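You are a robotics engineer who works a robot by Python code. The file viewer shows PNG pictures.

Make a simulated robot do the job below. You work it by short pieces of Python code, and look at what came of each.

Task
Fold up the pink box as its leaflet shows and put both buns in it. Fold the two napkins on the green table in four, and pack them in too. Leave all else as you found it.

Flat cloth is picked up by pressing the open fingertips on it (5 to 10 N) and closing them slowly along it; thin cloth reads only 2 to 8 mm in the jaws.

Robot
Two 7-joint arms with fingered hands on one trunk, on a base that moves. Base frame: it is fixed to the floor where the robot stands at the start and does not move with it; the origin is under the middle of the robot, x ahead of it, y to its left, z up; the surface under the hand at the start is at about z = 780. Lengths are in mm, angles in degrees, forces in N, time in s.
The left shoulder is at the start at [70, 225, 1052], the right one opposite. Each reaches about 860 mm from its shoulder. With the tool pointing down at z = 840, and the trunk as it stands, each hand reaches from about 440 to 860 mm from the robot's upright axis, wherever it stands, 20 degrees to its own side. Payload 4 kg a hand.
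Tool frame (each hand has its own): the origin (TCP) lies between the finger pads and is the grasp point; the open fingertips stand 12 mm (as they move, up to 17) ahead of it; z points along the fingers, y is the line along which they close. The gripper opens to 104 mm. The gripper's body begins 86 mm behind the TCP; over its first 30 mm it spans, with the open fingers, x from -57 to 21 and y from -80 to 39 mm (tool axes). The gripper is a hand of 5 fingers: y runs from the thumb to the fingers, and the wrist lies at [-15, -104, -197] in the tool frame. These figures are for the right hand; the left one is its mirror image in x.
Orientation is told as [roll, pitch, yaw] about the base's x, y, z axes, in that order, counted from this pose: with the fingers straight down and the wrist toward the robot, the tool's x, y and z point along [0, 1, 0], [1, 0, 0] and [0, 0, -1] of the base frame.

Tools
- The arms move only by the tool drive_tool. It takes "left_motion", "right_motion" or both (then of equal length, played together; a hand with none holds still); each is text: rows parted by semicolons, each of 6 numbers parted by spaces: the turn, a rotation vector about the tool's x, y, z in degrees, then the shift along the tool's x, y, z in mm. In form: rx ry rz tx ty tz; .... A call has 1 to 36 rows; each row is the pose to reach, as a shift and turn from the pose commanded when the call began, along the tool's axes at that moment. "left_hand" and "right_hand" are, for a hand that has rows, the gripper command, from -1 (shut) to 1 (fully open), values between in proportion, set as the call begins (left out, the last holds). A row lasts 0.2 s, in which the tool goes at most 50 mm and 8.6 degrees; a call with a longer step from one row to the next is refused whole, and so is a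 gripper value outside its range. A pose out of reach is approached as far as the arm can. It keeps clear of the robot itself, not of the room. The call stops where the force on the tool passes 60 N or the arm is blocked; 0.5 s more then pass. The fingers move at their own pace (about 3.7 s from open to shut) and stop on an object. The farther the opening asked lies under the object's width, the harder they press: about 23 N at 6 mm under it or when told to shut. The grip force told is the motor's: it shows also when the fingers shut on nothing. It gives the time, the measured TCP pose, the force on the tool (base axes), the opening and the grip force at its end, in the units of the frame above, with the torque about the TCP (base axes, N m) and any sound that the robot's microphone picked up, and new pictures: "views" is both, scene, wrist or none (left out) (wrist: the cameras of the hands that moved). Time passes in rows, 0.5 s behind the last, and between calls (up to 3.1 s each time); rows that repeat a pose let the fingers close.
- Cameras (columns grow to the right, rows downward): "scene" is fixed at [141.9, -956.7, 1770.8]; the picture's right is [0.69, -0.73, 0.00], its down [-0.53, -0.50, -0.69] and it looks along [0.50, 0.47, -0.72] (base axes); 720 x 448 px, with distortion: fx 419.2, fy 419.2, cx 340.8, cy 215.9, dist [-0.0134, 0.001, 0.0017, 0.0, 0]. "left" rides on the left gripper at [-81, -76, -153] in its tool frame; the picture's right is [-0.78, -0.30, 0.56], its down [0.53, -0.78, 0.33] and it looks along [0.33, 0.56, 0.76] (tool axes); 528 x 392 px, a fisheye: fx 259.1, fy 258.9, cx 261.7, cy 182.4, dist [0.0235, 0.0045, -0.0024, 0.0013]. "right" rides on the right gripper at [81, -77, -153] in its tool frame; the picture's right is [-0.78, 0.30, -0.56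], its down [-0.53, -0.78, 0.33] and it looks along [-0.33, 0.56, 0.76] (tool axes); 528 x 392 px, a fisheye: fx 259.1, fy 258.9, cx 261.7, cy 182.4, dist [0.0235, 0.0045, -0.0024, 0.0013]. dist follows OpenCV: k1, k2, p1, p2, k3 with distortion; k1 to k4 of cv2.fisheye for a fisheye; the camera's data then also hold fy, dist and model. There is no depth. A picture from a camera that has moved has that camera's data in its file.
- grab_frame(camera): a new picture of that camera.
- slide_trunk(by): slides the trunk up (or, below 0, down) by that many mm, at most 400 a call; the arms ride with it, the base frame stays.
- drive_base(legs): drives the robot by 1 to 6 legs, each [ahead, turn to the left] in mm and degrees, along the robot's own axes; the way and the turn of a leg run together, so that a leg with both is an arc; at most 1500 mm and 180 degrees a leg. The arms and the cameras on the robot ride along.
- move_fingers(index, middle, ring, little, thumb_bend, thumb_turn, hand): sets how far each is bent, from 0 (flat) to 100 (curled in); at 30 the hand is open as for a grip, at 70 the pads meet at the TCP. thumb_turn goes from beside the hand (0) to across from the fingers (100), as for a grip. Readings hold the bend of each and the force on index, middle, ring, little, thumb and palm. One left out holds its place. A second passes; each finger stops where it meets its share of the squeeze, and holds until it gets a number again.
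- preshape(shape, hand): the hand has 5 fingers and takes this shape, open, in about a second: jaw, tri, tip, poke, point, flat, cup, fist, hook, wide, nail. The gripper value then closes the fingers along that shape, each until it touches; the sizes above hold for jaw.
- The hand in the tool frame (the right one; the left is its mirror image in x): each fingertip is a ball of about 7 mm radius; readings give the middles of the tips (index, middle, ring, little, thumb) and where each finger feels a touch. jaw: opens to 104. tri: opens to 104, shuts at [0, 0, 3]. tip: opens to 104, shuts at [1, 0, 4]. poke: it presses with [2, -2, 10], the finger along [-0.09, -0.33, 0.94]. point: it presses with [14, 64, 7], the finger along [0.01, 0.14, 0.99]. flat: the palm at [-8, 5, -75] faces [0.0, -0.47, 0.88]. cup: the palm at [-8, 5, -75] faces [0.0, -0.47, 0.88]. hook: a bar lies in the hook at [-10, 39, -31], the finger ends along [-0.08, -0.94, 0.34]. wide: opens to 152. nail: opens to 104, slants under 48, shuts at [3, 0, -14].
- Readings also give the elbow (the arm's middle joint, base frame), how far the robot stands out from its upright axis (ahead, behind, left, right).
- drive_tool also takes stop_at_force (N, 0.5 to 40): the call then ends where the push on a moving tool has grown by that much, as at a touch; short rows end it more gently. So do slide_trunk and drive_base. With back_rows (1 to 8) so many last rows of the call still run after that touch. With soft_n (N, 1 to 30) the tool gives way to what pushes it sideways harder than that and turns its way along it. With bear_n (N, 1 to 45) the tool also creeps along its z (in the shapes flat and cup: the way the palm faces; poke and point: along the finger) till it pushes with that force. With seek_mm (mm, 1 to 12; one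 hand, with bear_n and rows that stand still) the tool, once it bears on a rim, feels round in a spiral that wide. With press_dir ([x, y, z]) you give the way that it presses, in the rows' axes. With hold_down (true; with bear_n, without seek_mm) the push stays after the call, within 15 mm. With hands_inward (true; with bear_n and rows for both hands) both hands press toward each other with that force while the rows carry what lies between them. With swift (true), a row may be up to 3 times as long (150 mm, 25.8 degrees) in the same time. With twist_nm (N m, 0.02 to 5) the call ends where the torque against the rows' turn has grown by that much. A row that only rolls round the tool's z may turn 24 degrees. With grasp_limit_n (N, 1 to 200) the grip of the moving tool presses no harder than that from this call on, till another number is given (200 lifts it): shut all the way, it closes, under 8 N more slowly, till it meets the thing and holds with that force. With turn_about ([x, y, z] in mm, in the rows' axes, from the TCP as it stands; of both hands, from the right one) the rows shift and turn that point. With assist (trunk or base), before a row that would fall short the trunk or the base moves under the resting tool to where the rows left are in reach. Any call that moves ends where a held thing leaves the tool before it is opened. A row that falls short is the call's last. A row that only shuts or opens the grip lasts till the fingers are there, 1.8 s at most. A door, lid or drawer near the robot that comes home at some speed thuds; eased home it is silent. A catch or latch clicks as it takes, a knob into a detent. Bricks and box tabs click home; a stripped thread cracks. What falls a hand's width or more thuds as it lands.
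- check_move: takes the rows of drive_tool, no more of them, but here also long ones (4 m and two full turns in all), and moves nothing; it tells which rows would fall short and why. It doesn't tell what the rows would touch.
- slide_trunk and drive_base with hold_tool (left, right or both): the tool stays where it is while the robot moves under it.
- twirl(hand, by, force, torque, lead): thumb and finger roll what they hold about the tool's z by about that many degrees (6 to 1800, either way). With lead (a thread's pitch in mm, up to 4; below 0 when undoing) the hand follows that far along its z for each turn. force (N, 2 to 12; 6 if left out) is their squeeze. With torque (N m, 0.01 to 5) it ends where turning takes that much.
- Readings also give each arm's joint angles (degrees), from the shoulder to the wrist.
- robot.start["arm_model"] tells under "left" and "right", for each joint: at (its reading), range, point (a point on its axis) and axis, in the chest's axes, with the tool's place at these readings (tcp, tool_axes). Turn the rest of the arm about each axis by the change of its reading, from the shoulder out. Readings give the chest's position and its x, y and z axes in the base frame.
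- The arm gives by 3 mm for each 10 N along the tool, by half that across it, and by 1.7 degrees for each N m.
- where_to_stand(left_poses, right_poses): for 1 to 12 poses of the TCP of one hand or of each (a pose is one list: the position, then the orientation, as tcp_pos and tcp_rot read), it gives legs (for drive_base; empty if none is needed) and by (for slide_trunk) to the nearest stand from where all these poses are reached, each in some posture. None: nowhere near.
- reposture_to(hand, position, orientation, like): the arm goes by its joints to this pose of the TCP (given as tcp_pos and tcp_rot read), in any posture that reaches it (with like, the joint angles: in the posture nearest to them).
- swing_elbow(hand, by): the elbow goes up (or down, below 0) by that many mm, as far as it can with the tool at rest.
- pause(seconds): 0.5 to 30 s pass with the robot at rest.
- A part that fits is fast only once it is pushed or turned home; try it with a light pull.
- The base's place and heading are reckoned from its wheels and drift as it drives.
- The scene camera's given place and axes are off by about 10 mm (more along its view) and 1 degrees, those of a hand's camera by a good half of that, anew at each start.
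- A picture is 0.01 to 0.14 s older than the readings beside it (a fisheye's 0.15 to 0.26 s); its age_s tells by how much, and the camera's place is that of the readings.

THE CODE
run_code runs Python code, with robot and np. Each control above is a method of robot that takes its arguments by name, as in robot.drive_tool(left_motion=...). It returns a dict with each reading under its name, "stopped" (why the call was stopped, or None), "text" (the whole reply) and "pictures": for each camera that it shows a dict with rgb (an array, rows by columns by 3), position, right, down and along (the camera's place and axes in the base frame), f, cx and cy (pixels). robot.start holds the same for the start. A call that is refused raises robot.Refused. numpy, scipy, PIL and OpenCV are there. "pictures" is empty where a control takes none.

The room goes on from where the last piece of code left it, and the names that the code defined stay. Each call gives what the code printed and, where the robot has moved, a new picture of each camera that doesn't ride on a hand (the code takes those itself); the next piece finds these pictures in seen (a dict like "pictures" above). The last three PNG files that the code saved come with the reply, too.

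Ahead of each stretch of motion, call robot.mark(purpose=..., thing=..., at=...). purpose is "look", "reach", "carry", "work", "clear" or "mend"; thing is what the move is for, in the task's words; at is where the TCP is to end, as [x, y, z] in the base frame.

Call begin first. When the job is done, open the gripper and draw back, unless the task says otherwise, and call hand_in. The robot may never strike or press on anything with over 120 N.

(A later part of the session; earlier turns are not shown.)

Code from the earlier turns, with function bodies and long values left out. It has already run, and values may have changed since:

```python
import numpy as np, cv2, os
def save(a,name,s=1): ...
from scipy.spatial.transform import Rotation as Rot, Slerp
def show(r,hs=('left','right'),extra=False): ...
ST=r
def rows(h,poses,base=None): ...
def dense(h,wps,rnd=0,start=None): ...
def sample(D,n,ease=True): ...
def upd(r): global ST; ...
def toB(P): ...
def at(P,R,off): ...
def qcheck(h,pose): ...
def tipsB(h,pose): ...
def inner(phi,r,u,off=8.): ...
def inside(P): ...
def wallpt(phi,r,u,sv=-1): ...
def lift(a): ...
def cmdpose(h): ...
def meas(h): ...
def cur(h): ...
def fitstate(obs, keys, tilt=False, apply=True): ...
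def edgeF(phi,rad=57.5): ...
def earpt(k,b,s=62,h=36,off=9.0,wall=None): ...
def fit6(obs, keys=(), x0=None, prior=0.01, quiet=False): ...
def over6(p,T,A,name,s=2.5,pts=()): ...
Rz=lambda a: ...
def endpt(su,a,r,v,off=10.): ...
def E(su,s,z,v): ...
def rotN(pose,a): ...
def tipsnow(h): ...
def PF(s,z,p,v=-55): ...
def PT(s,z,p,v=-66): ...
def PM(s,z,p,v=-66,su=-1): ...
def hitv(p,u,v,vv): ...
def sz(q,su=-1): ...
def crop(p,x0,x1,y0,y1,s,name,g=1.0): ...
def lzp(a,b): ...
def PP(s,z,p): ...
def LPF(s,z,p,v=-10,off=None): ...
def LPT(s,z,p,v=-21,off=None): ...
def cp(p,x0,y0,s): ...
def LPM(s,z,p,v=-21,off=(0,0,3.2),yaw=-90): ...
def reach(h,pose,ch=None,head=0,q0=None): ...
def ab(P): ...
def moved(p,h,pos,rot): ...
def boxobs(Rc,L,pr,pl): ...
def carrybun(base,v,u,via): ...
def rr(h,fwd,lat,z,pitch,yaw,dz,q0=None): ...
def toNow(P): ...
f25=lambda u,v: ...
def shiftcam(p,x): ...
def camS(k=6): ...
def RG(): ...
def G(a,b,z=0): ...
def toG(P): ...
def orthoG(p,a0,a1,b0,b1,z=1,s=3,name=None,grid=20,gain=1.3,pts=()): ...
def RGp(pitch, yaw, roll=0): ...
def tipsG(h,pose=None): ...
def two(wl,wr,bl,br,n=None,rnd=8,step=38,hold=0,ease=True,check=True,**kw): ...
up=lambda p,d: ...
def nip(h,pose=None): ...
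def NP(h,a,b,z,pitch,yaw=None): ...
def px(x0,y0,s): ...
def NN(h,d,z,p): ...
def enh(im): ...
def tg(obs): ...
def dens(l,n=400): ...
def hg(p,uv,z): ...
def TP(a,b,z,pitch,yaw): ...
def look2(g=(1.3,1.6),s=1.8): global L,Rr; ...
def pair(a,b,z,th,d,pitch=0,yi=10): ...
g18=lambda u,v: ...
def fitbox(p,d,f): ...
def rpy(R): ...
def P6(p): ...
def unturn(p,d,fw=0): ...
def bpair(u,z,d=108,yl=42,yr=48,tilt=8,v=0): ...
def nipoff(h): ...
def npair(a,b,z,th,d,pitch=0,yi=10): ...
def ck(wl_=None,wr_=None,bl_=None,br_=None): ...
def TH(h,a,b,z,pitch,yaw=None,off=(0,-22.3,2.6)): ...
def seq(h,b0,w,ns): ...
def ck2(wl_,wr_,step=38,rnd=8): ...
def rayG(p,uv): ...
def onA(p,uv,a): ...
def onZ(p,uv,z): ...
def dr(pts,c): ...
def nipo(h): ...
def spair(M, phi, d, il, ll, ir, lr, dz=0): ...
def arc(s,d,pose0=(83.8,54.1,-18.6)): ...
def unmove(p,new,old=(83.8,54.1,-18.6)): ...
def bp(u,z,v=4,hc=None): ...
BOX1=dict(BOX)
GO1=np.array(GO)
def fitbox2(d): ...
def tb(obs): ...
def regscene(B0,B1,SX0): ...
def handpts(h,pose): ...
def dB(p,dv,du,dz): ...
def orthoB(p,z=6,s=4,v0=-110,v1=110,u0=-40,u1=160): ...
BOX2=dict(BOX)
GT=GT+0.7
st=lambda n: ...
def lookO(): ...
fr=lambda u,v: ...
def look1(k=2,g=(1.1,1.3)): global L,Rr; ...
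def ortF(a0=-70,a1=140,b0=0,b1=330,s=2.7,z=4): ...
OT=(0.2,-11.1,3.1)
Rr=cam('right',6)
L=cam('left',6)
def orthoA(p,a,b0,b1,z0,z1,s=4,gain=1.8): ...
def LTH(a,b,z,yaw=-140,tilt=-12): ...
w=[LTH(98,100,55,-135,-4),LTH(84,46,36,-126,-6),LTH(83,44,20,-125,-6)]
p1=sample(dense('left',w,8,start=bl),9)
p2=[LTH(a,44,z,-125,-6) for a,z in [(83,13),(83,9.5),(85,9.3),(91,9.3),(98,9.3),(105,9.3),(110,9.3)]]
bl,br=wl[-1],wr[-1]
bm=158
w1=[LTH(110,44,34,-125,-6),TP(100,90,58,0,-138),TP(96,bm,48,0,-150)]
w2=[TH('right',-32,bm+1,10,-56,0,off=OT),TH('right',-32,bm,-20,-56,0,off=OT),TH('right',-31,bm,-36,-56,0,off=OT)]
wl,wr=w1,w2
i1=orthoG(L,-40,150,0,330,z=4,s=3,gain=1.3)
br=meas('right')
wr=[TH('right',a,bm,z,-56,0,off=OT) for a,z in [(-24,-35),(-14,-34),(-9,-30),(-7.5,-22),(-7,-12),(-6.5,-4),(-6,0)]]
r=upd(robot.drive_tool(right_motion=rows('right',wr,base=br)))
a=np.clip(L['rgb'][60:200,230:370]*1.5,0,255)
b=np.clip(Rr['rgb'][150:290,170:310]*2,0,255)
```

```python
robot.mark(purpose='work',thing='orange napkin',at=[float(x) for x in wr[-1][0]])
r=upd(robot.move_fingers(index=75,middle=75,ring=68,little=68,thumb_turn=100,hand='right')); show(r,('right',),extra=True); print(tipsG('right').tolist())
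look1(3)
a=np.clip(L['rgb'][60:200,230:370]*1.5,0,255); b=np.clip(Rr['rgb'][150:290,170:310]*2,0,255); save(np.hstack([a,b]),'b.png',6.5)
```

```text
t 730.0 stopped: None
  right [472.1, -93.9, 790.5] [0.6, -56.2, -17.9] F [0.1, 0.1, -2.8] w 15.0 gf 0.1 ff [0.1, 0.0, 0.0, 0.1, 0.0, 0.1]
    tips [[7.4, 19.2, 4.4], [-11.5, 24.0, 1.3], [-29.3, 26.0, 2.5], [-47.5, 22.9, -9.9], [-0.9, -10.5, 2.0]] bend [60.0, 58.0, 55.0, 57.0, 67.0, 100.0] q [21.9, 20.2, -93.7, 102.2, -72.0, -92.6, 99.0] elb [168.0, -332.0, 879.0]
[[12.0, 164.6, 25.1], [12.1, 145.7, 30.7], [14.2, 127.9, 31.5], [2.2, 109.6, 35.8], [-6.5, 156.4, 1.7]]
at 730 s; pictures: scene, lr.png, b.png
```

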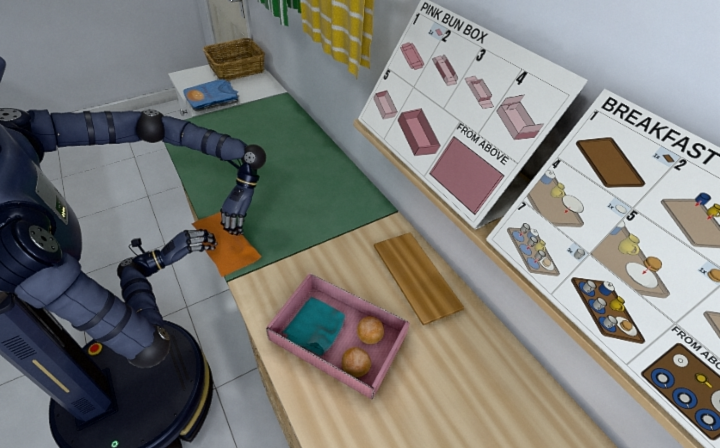

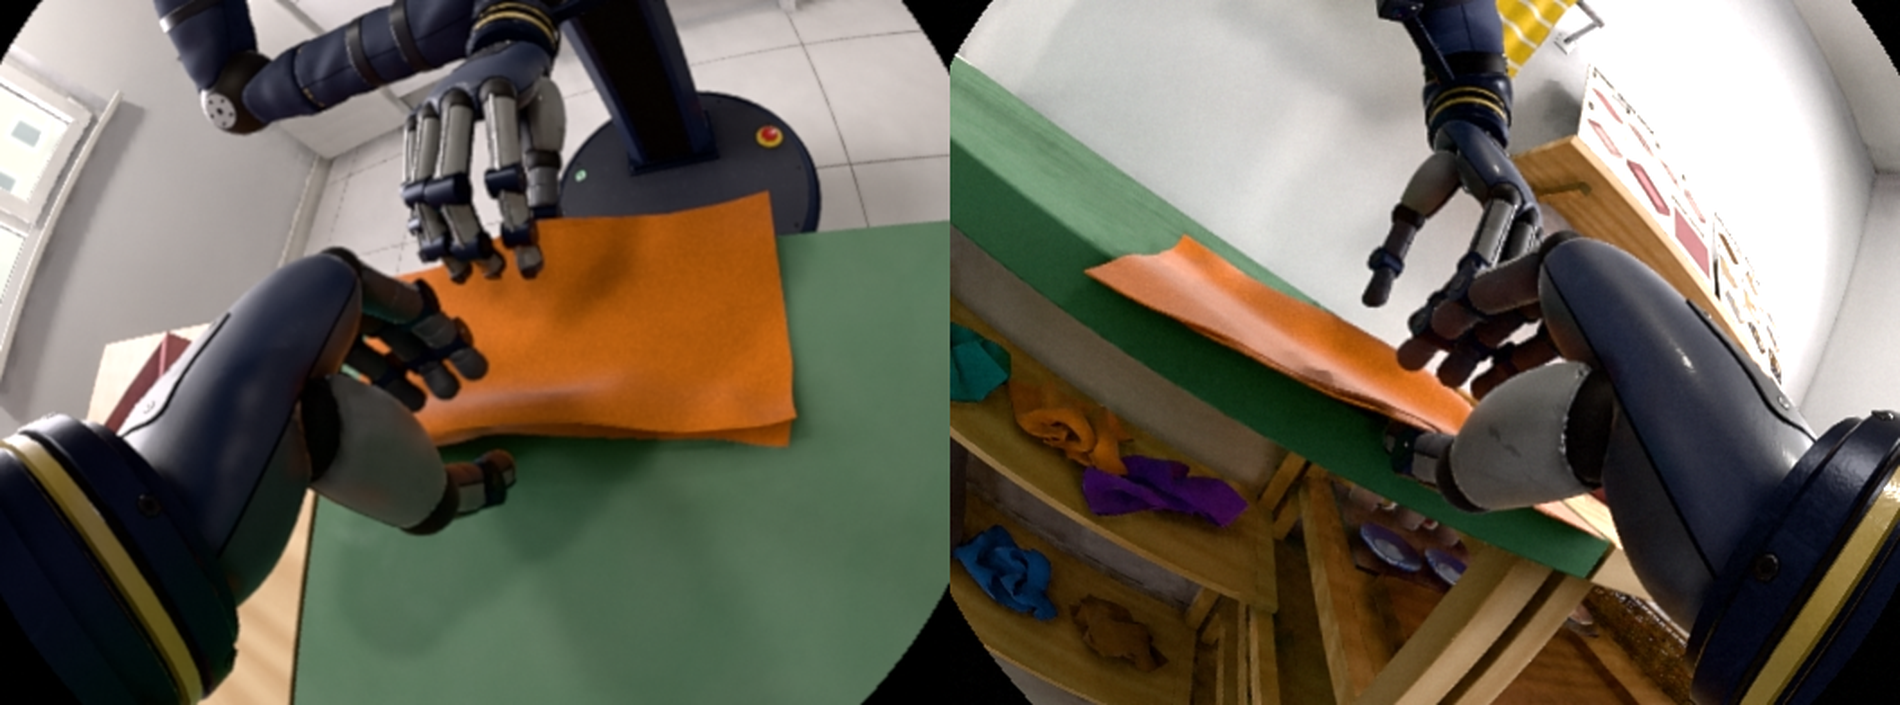

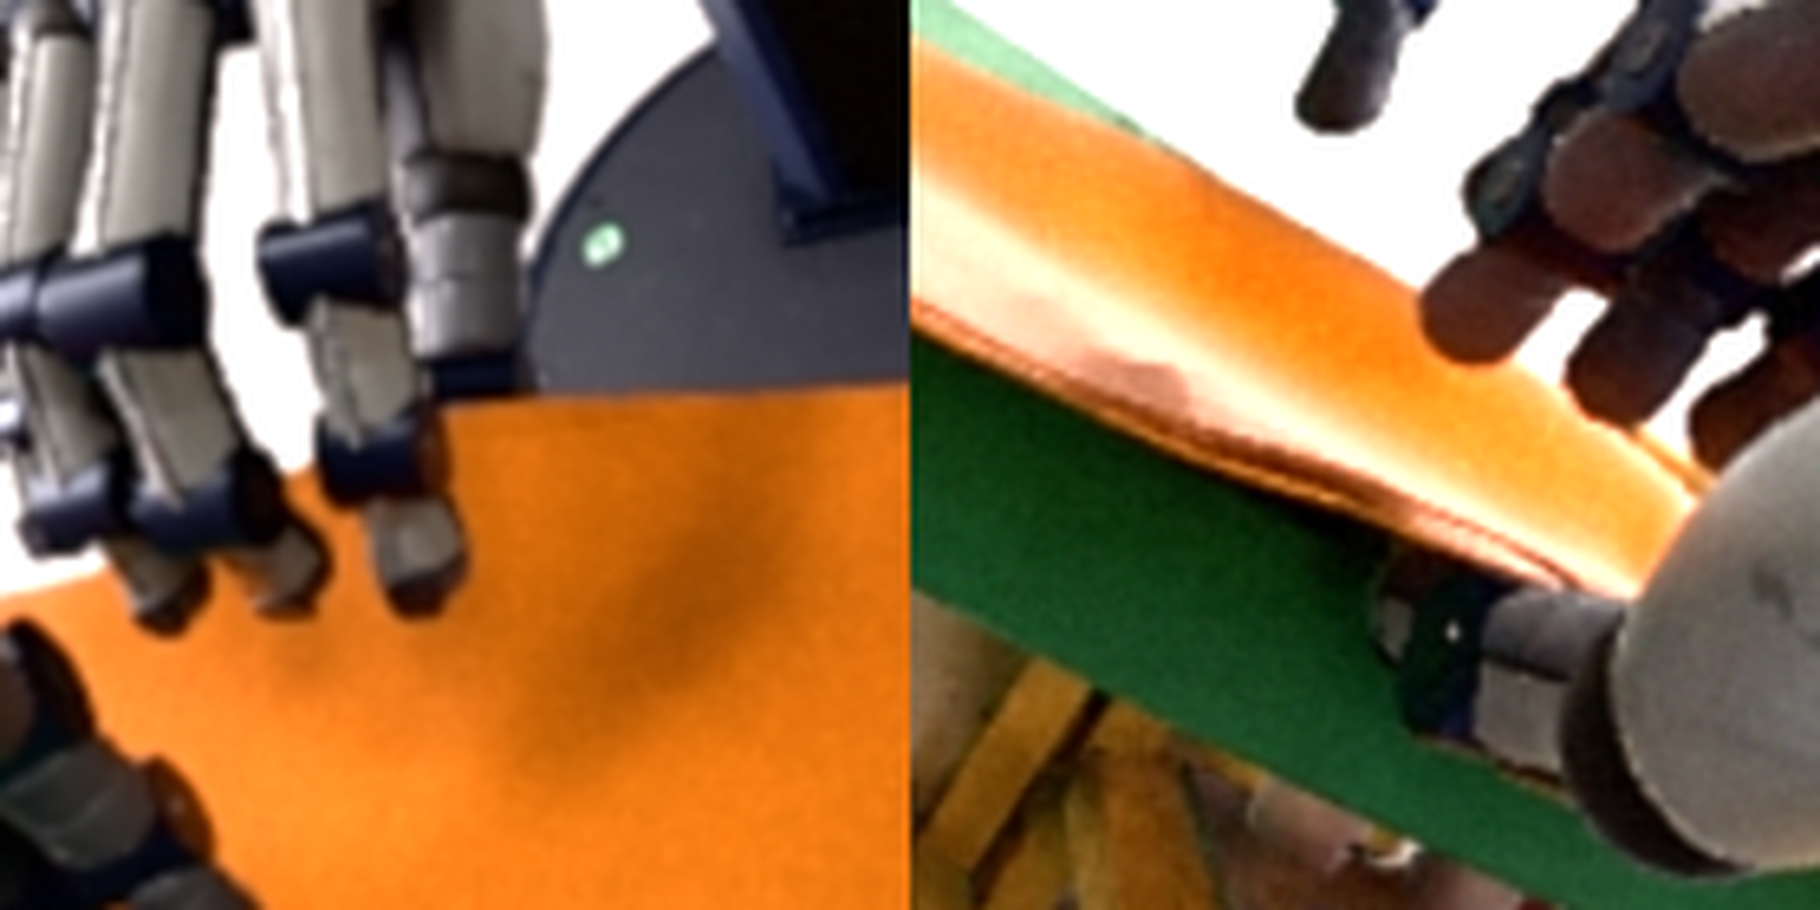

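```python
bl=meas('left')
wl=[LTH(a,169.5,z,-150,t) for a,z,t in [(114,41,-2),(110,32,-6),(107,22,-9),(106,14,-10),(106,9.5,-10),(106,7.8,-10)]]
robot.mark(purpose='reach',thing='orange napkin',at=[float(x) for x in wl[-1][0]])
r=upd(robot.drive_tool(left_motion=rows('left',wl,base=bl))); show(r,extra=True); print(tipsG('left').tolist(),tipsG('right').tolist())
look1(3)
def zz(): 
    a=np.clip(L['rgb'][110:290,200:380]*1.5,0,255); b=np.clip(Rr['rgb'][120:300,160:340]*2,0,255); save(np.hstack([a,b]),'b.png',5)
zz()
```

```text
t 731.6 stopped: None
  left [556.5, -119.9, 796.5] [0.1, -10.1, -167.3] F [1.7, -2.0, 4.3] w 33.3 gf 0.0 ff [0.0, 0.1, 0.0, 0.0, 4.4, 0.0]
    tips [[-5.3, 22.6, 4.0], [11.1, 22.5, 4.0], [26.8, 24.2, 0.2], [42.8, 25.8, -12.4], [0.2, -23.6, 3.2]] bend [58.0, 58.0, 58.0, 57.0, 57.0, 100.0] q [69.2, -0.6, -86.5, 34.1, 116.9, -97.3, -118.6] elb [494.0, 118.0, 1058.0]
  right [472.0, -93.8, 790.7] [0.6, -56.2, -17.9] F [0.3, 0.0, -2.5] w 0.3 gf 0.0 ff [0.0, 0.0, 0.0, 0.0, 0.0, 0.0]
    tips [[6.0, -0.5, -1.5], [-9.9, -0.9, -4.2], [-28.1, 10.1, 0.2], [-43.1, 13.0, -12.1], [-0.3, -14.0, 3.9]] bend [74.0, 74.0, 68.0, 67.0, 69.0, 100.0] q [21.9, 20.2, -93.7, 102.1, -72.0, -92.6, 99.0] elb [169.0, -332.0, 880.0]
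  > left joints allow a turn about the tool's z of: [20.0, -90.0]
[[63.5, 150.9, 17.5], [71.8, 136.7, 17.5], [78.8, 122.7, 21.6], [87.4, 109.2, 34.3], [105.7, 169.0, 10.2]] [[-4.0, 163.3, 12.2], [-6.4, 147.4, 13.2], [3.4, 129.2, 19.8], [-5.2, 114.1, 29.0], [-7.0, 157.1, -2.1]]
at 732 s; pictures: scene, lr.png, b.png
```

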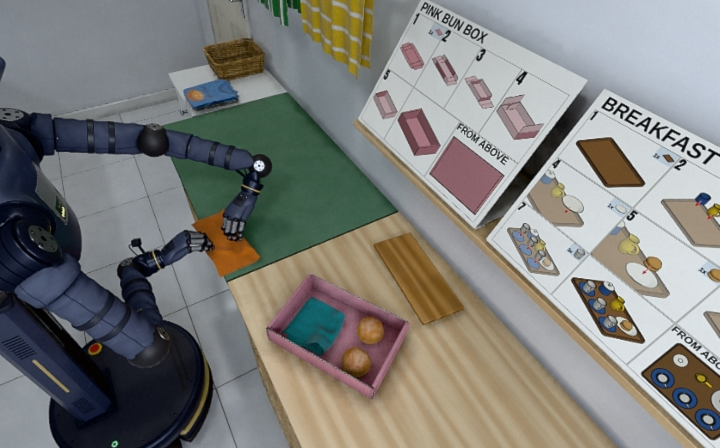

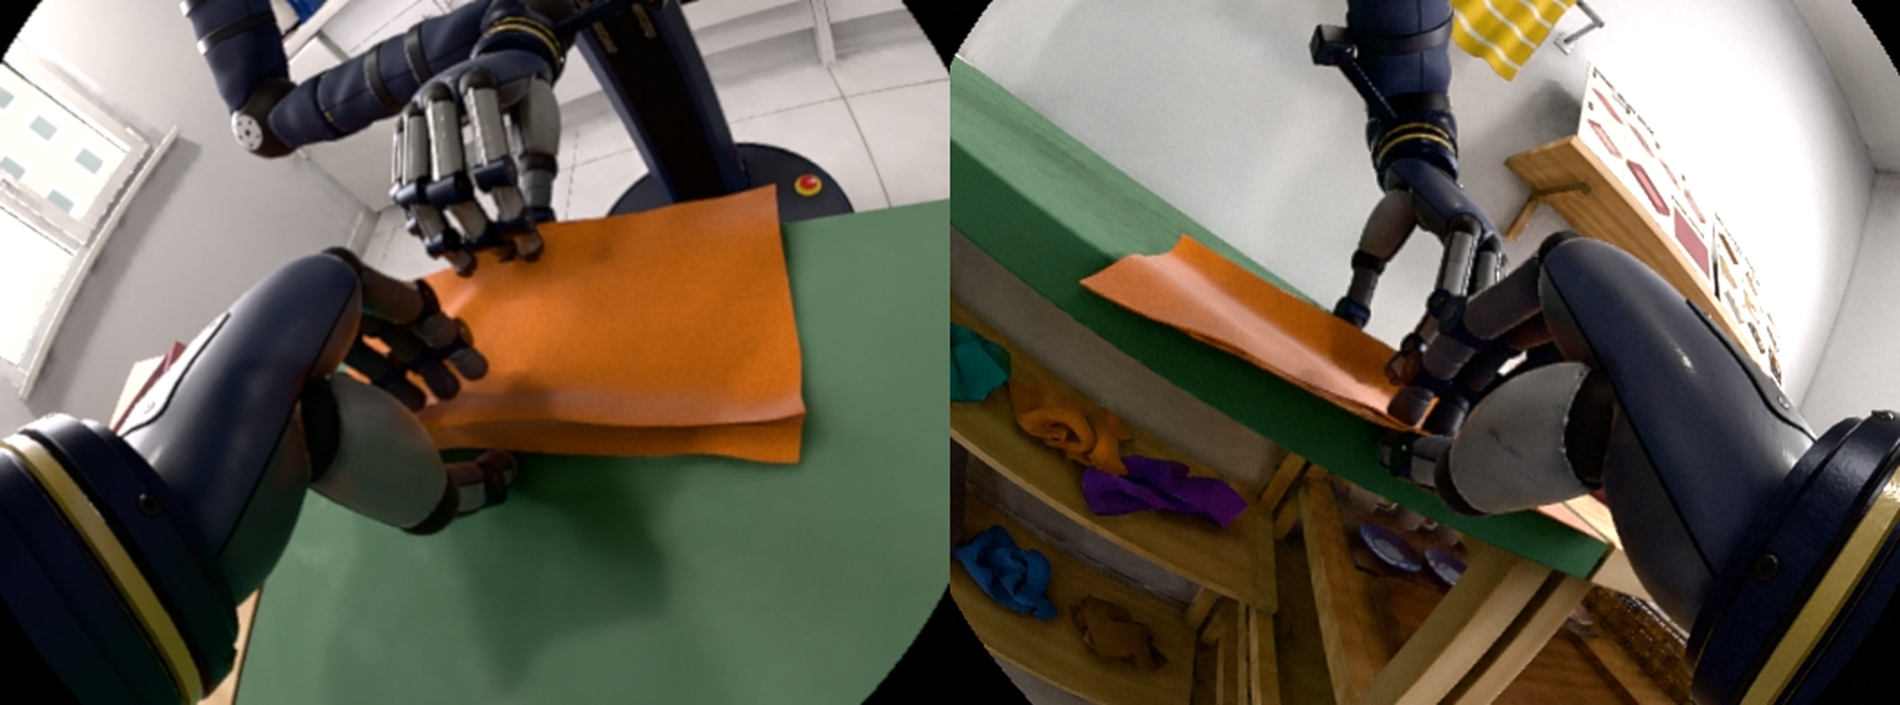

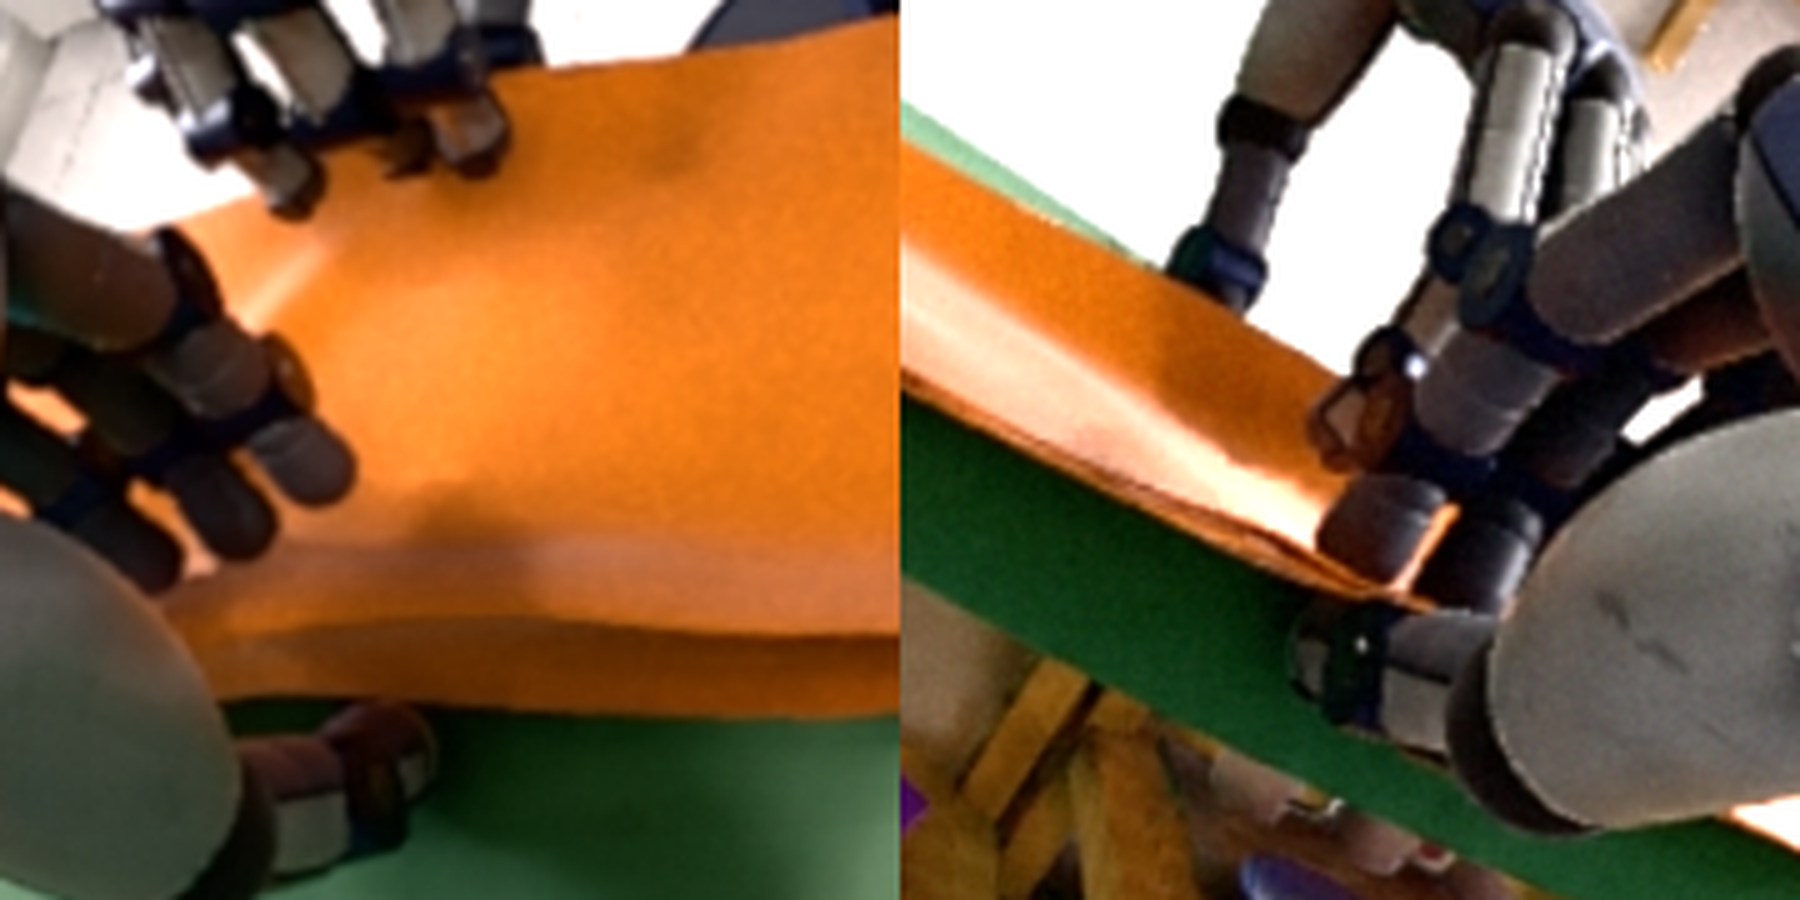

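```python
robot.mark(purpose='work',thing='orange napkin',at=[float(x) for x in wl[-1][0]])
r=upd(robot.move_fingers(thumb_bend=73,hand='right'))
bl=wl[-1]; e=RG()@np.array([-.866,-.5,0])
wl=[(bl[0]+e*d+np.array([0,0,z]),bl[1]) for d,z in [(0.5,1),(1.5,.6),(2.5,0),(3.5,-.5),(4,-1),(4,-1.2),(4,-1.2)]]
r=upd(robot.drive_tool(left_motion=rows('left',wl,base=bl),left_hand=-1,grasp_limit_n=15)); show(r,extra=True); print(tipsG('left').tolist(),tipsG('right').tolist())
look1(3); zz()
```

```text
t 734.5 stopped: None
  left [553.2, -120.1, 796.2] [0.2, -10.0, -167.3] F [4.9, -1.1, 6.5] w 0.0 gf 13.1 ff [0.0, 0.0, 0.0, 0.0, 5.8, 0.0]
    tips [[-5.6, 4.2, 5.0], [11.7, 2.9, 6.0], [28.0, -0.2, 0.4], [43.2, 0.9, -12.6], [0.0, -9.9, 4.6]] bend [68.0, 70.0, 72.0, 72.0, 70.0, 100.0] q [69.0, 0.1, -86.4, 36.1, 116.8, -96.6, -117.6] elb [495.0, 122.0, 1057.0]
  right [472.0, -93.4, 790.6] [0.6, -56.2, -17.9] F [0.4, -0.1, -2.5] w 0.0 gf 0.0 ff [0.1, 0.1, 0.0, 0.0, 0.0, 0.0]
    tips [[6.0, -0.5, -1.5], [-9.9, 0.1, -4.8], [-28.1, 10.1, 0.2], [-43.1, 13.0, -12.1], [-0.1, -13.4, 3.6]] bend [74.0, 74.0, 68.0, 67.0, 70.0, 100.0] q [21.9, 20.2, -93.7, 102.1, -72.0, -92.6, 99.0] elb [169.0, -332.0, 879.0]
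  > left joints allow a turn about the tool's z of: [20.0, -90.0]
[[75.7, 158.9, 13.0], [85.4, 144.5, 11.8], [97.1, 132.5, 16.9], [105.7, 120.0, 29.9], [90.6, 161.1, 11.0]] [[-4.1, 163.7, 12.1], [-6.5, 147.8, 14.3], [3.2, 129.6, 19.7], [-5.4, 114.5, 28.9], [-7.1, 157.7, -1.5]]
at 734 s; pictures: scene, lr.png, b.png
```

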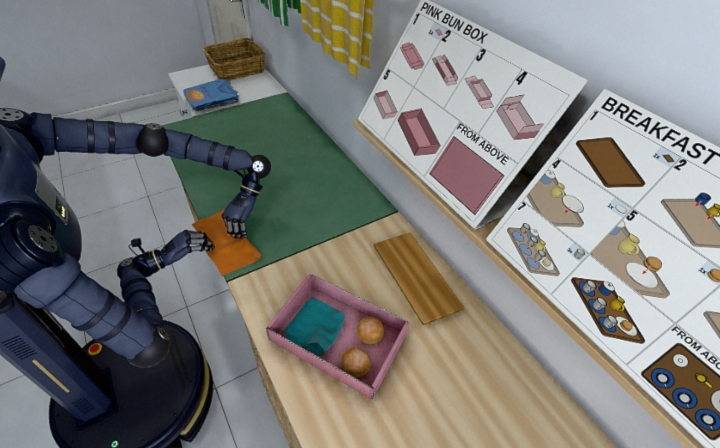

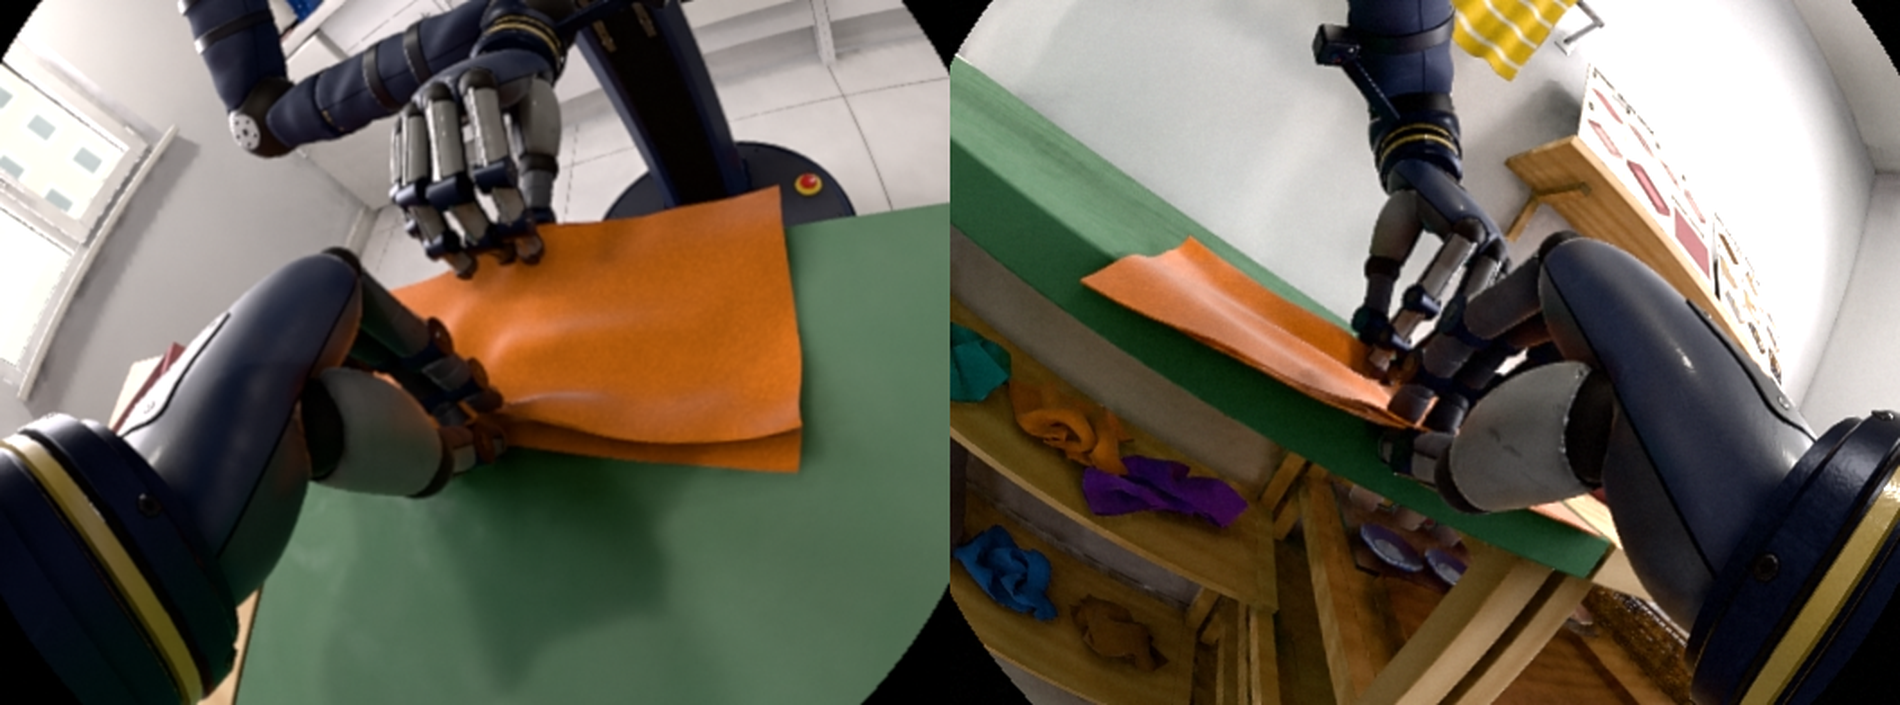

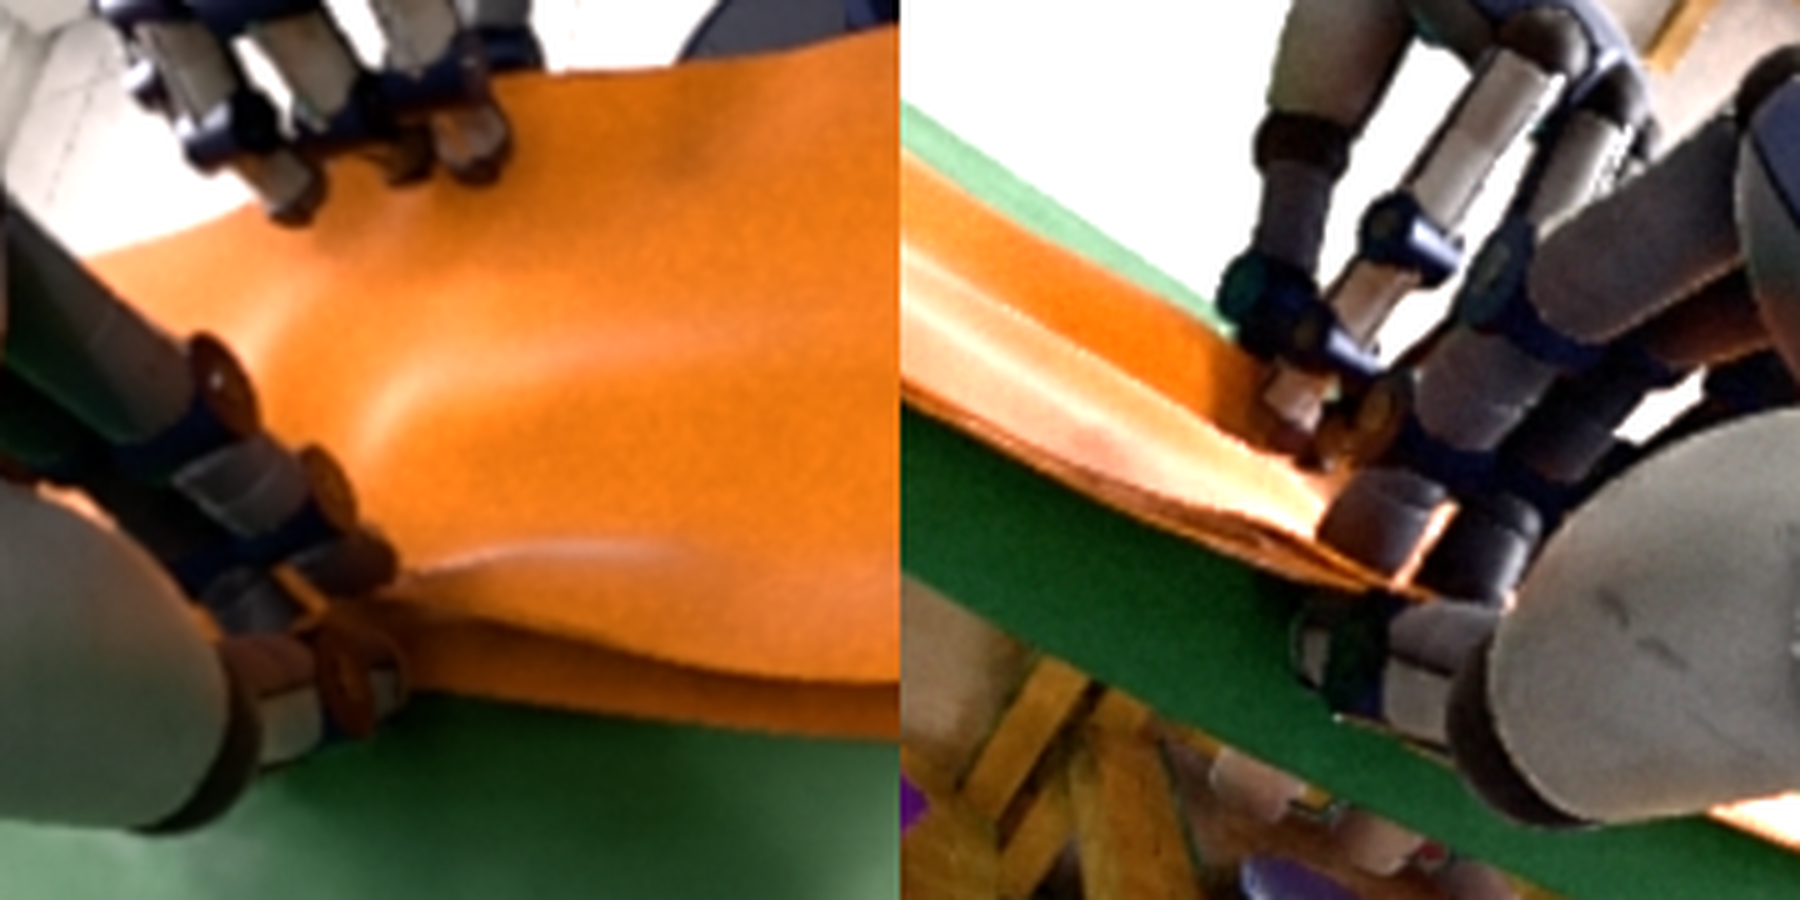

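```python
bl,br=wl[-1],wr[-1]
wl=[up(bl,d) for d in (4,10,18,26,31)]; wr=[up(br,d) for d in (3,10,20,29,35)]
robot.mark(purpose='work',thing='orange napkin',at=[float(x) for x in wl[-1][0]])
r=upd(robot.drive_tool(left_motion=rows('left',wl,base=bl),right_motion=rows('right',wr,base=br))); show(r,extra=True)
NO={'left':nipo('left'),'right':nipo('right')}; print(NO,nip('left'),nip('right'))
look1(3); zz()
```

```text
t 735.9 stopped: None
  left [552.2, -120.3, 824.1] [0.1, -10.2, -167.3] F [0.3, -3.1, -1.7] w 0.0 gf 15.2 ff [0.1, 0.1, 0.0, 0.0, 0.1, 0.1]
    tips [[-2.4, 4.8, 5.1], [11.7, 1.1, 5.1], [28.5, -0.2, -0.6], [43.2, 0.9, -12.6], [-0.4, -8.0, 3.7]] bend [68.0, 71.0, 72.0, 72.0, 70.0, 100.0] q [70.7, 2.6, -84.7, 41.9, 117.3, -97.5, -113.2] elb [503.0, 135.0, 1066.0]
  right [472.3, -93.7, 825.2] [0.5, -56.1, -17.9] F [2.1, -0.6, -3.1] w 0.0 gf 0.1 ff [0.1, 0.0, 0.0, 0.0, 0.1, 0.0]
    tips [[6.1, 0.1, -0.8], [-10.5, -1.2, -4.0], [-28.1, 10.1, 0.2], [-43.1, 13.0, -12.1], [-0.2, -12.4, 4.1]] bend [74.0, 74.0, 68.0, 67.0, 70.0, 100.0] q [23.5, 21.1, -93.1, 108.9, -70.6, -93.8, 93.3] elb [175.0, -339.0, 884.0]
  > left joints allow a turn about the tool's z of: [60.0, -270.0]
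  > right joints allow a turn about the tool's z of: [90.0, -210.0]
{'left': array([ 1.42, -2.34,  4.4 ]), 'right': array([-0.37, -6.41,  1.01])} [ 84.  155.7  40.4] [ -5.  157.2  40.3]
at 736 s; pictures: scene, lr.png, b.png
```

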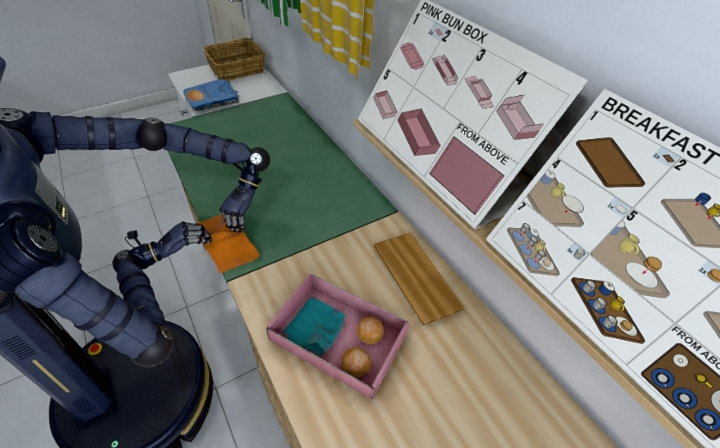

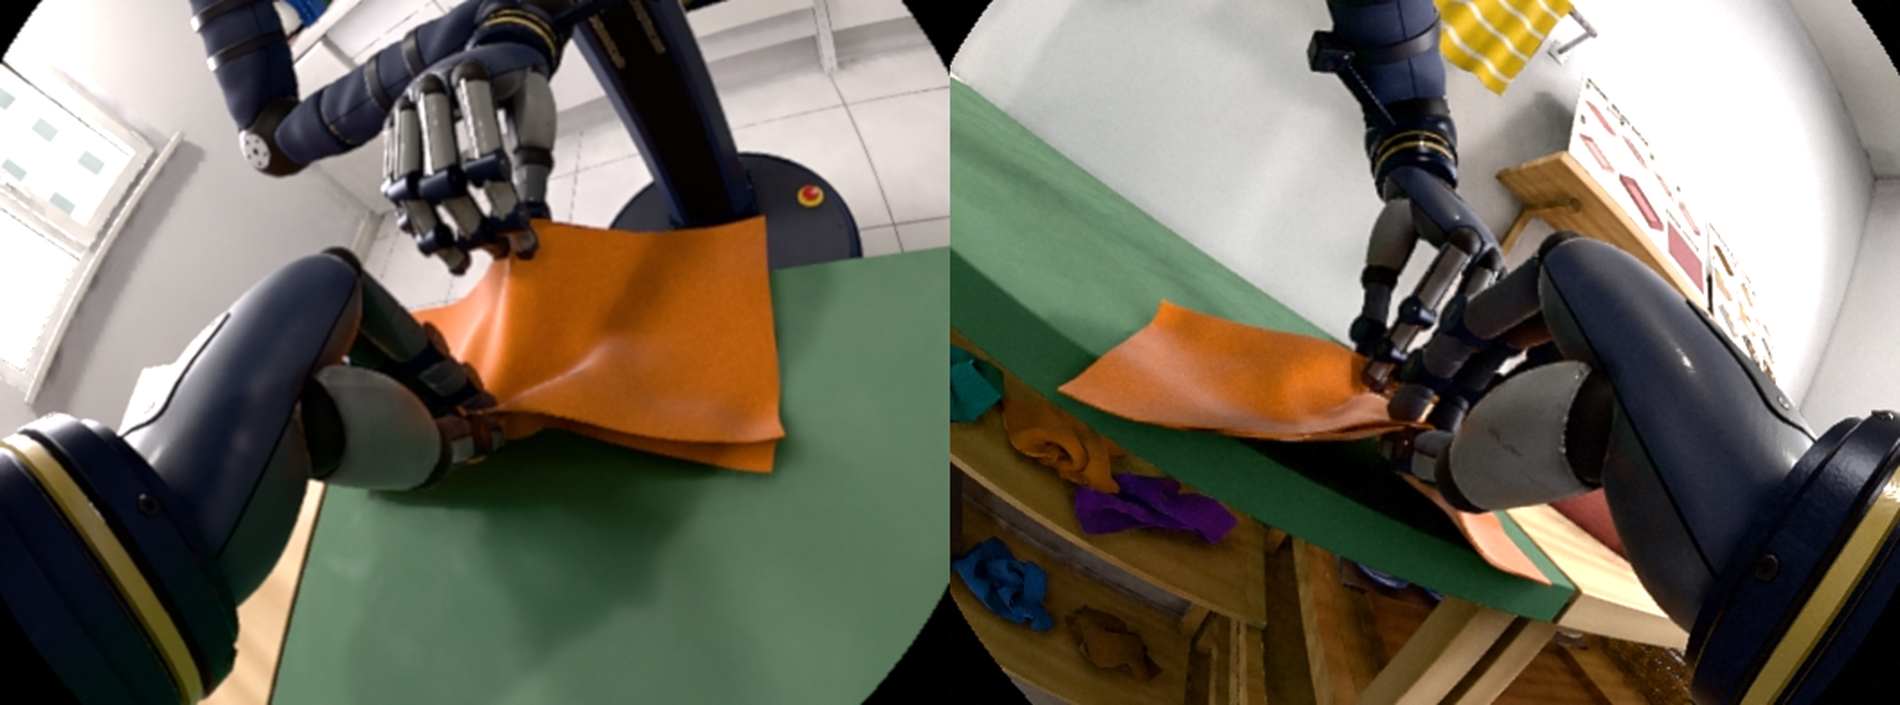

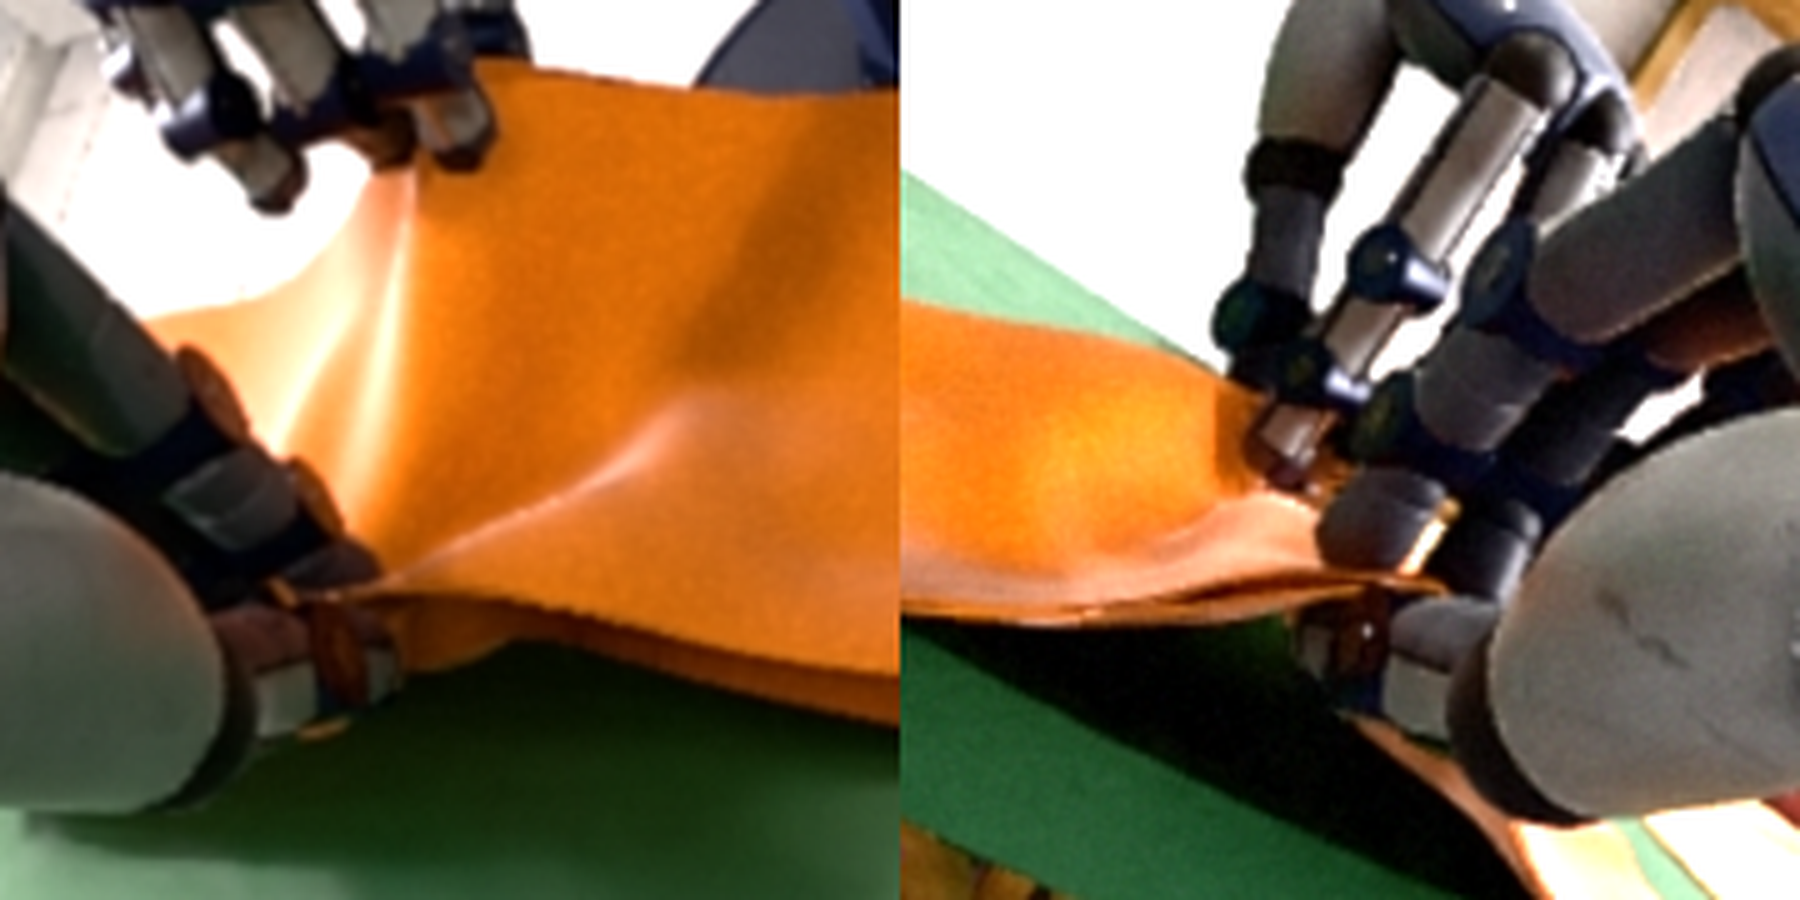

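```python
D=89.0
RP=ST['robot x, y, heading']; now=tuple(RP); print(now)
# box in the present odometry frame, from its place relative to the green table
cG=Rot.from_euler('z',17.6,degrees=True).as_matrix()[:2,:2]@(BOX1['c']-GO1); 
BOX=dict(BOX2); BOX['c']=G(cG[0]-1.5,cG[1],0)[:2]; BOX['th']=BOX1['th']+17.6+GT; print(cG,BOX)
new=arc(66,-48.5,now); print(new,toB(np.r_[new[:2]]))
tl,tr=[unmove(p,new,now) for p in bp(205,205,v=7)]
bl,br=wl[-1],wr[-1]
nl0=bl[0]+bl[1]@NO['left']; nr0=br[0]+br[1]@NO['right']; nl1=tl[0]+tl[1]@NO['left']; nr1=tr[0]+tr[1]@NO['right']
M0=(nl0+nr0)/2; M1=(nl1+nr1)/2; e0=nl0-nr0; e1=nl1-nr1
f0_=np.degrees(np.arctan2(e0[1],e0[0])); f1_=np.degrees(np.arctan2(e1[1],e1[0])); print(toG(M0),toG(M1),f0_,f1_,np.linalg.norm(e0))
Rzf=lambda f:Rot.from_euler('z',f,degrees=True).as_matrix()
def blend(tp,tz,tf,th):
    f=f0_+(f1_-f0_)*tf; M=M0+(M1-M0)*np.array([tp,tp,tz]); e=Rzf(f)@np.array([D/2,0,0]); out=[]
    for h,b,t,sg in (('left',bl,tl,1),('right',br,tr,-1)):
        R=Rzf(f)@Slerp([0,1],Rot.from_matrix([Rzf(-f0_)@b[1],Rzf(-f1_)@t[1]]))(th).as_matrix()
        out.append(at(M+sg*e,R,NO[h]))
    return out
ss=lambda x:(lambda y:y*y*(3-2*y))(np.clip(x,0,1))
N=30; P=[]
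for i in range(1,N+1):
    t=i/N; P.append(blend(ss((t-.17)/.83),ss(t/.42),ss((t-.15)/.85),ss((t-.05)/.85)))
pl=[p[0] for p in P]; pr=[p[1] for p in P]
for w,b in ((pl,bl),(pr,br)):
    W=[b]+w; print(max(np.linalg.norm(W[i+1][0]-W[i][0]) for i in range(N)),max(np.degrees(Rot.from_matrix(W[i][1].T@W[i+1][1]).magnitude()) for i in range(N)))
print(ck(pl,pr))
Q=[[unmove(p,new,now) for p in bp(u,z,v=7)] for u,z in [(192,145),(150,112),(105,88),(65,68),(38,56),(18,32)]]
print(ck([pl[9],pl[15],pl[21],pl[-1]]+[q[0] for q in Q],[pr[9],pr[15],pr[21],pr[-1]]+[q[1] for q in Q]))
```

```text
(75.1, 25.1, -15.7)
[ 195.66699119 -308.86751113] {'c': array([ 519.51938525, -597.5318451 ]), 'th': np.float64(13.415061581891766), 'z': np.float64(782.7130431451862)}
(np.float64(124.19883203530539), np.float64(-16.025850510086535), -64.2) [-249.62271008  657.35535607]
[ 39.69852323 156.44067333  40.12685721] [ 75.09751189 320.50915467 208.71304315] -18.745514291080436 61.915061581891806 89.63914390012037
20.248952633349898 6.5085472046862085
19.96747815429973 3.6301551321178986
every row is in reach
every row is in reach
at 736 s; pictures: scene
```

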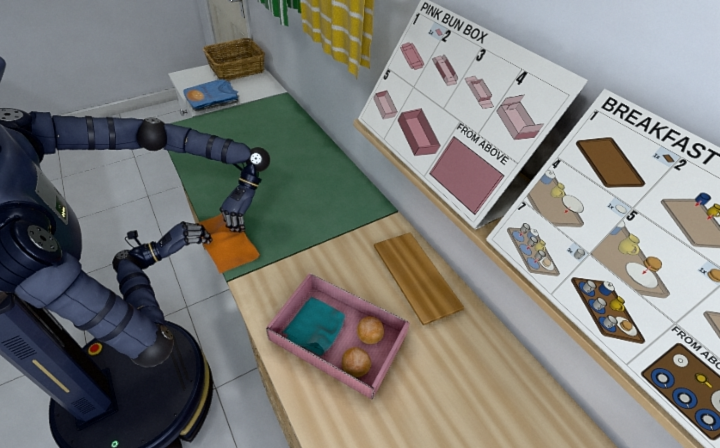

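```python
N=26; P=[]
for i in range(1,N+1):
    t=i/N; P.append(blend(ss((t-.2)/.8),ss(t/.42),ss((t-.17)/.83),ss((t-.05)/.9)))
wl=[p[0] for p in P]; wr=[p[1] for p in P]; print(ck(wl,wr))
robot.mark(purpose='work',thing='orange napkin',at=[float(x) for x in wl[-1][0]])
r=upd(robot.drive_tool(left_motion=rows('left',wl,base=bl),right_motion=rows('right',wr,base=br))); show(r,extra=True); print(nip('left'),nip('right'))
look1(2)
```

```text
every row is in reach
t 741.4 stopped: None
  left [615.9, 76.3, 991.8] [-11.0, -5.4, -54.5] F [0.7, -4.1, -0.3] w 0.0 gf 15.4 ff [0.0, 0.0, 0.1, 0.0, 0.0, 0.0]
    tips [[-2.4, 4.8, 5.1], [11.9, -0.5, 4.1], [28.5, -0.2, -0.6], [43.2, 0.9, -12.6], [0.6, -6.7, 4.5]] bend [68.0, 71.0, 72.0, 72.0, 70.0, 100.0] q [88.3, 67.3, -88.3, 113.6, 94.3, -47.0, 8.8] elb [424.0, 470.0, 1170.0]
  right [579.8, 0.3, 990.8] [14.6, -14.4, 14.7] F [0.4, 1.1, -1.7] w 0.0 gf 0.1 ff [0.0, 0.0, 0.1, 0.1, 0.0, 0.0]
    tips [[6.1, 0.1, -0.8], [-10.5, -1.2, -4.0], [-28.1, 10.1, 0.2], [-43.1, 13.0, -12.1], [-0.2, -12.4, 4.1]] bend [74.0, 74.0, 68.0, 67.0, 70.0, 100.0] q [50.3, 10.4, -53.2, 112.7, 30.8, -78.8, 44.9] elb [320.0, -321.0, 974.0]
  > left joints allow a turn about the tool's z of: [170.0, -160.0]
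  > right joints allow a turn about the tool's z of: [50.0, -210.0]
[ 82.5 364.4 208. ] [ 67.1 276.2 209.2]
at 742 s; pictures: scene, lr.png
```

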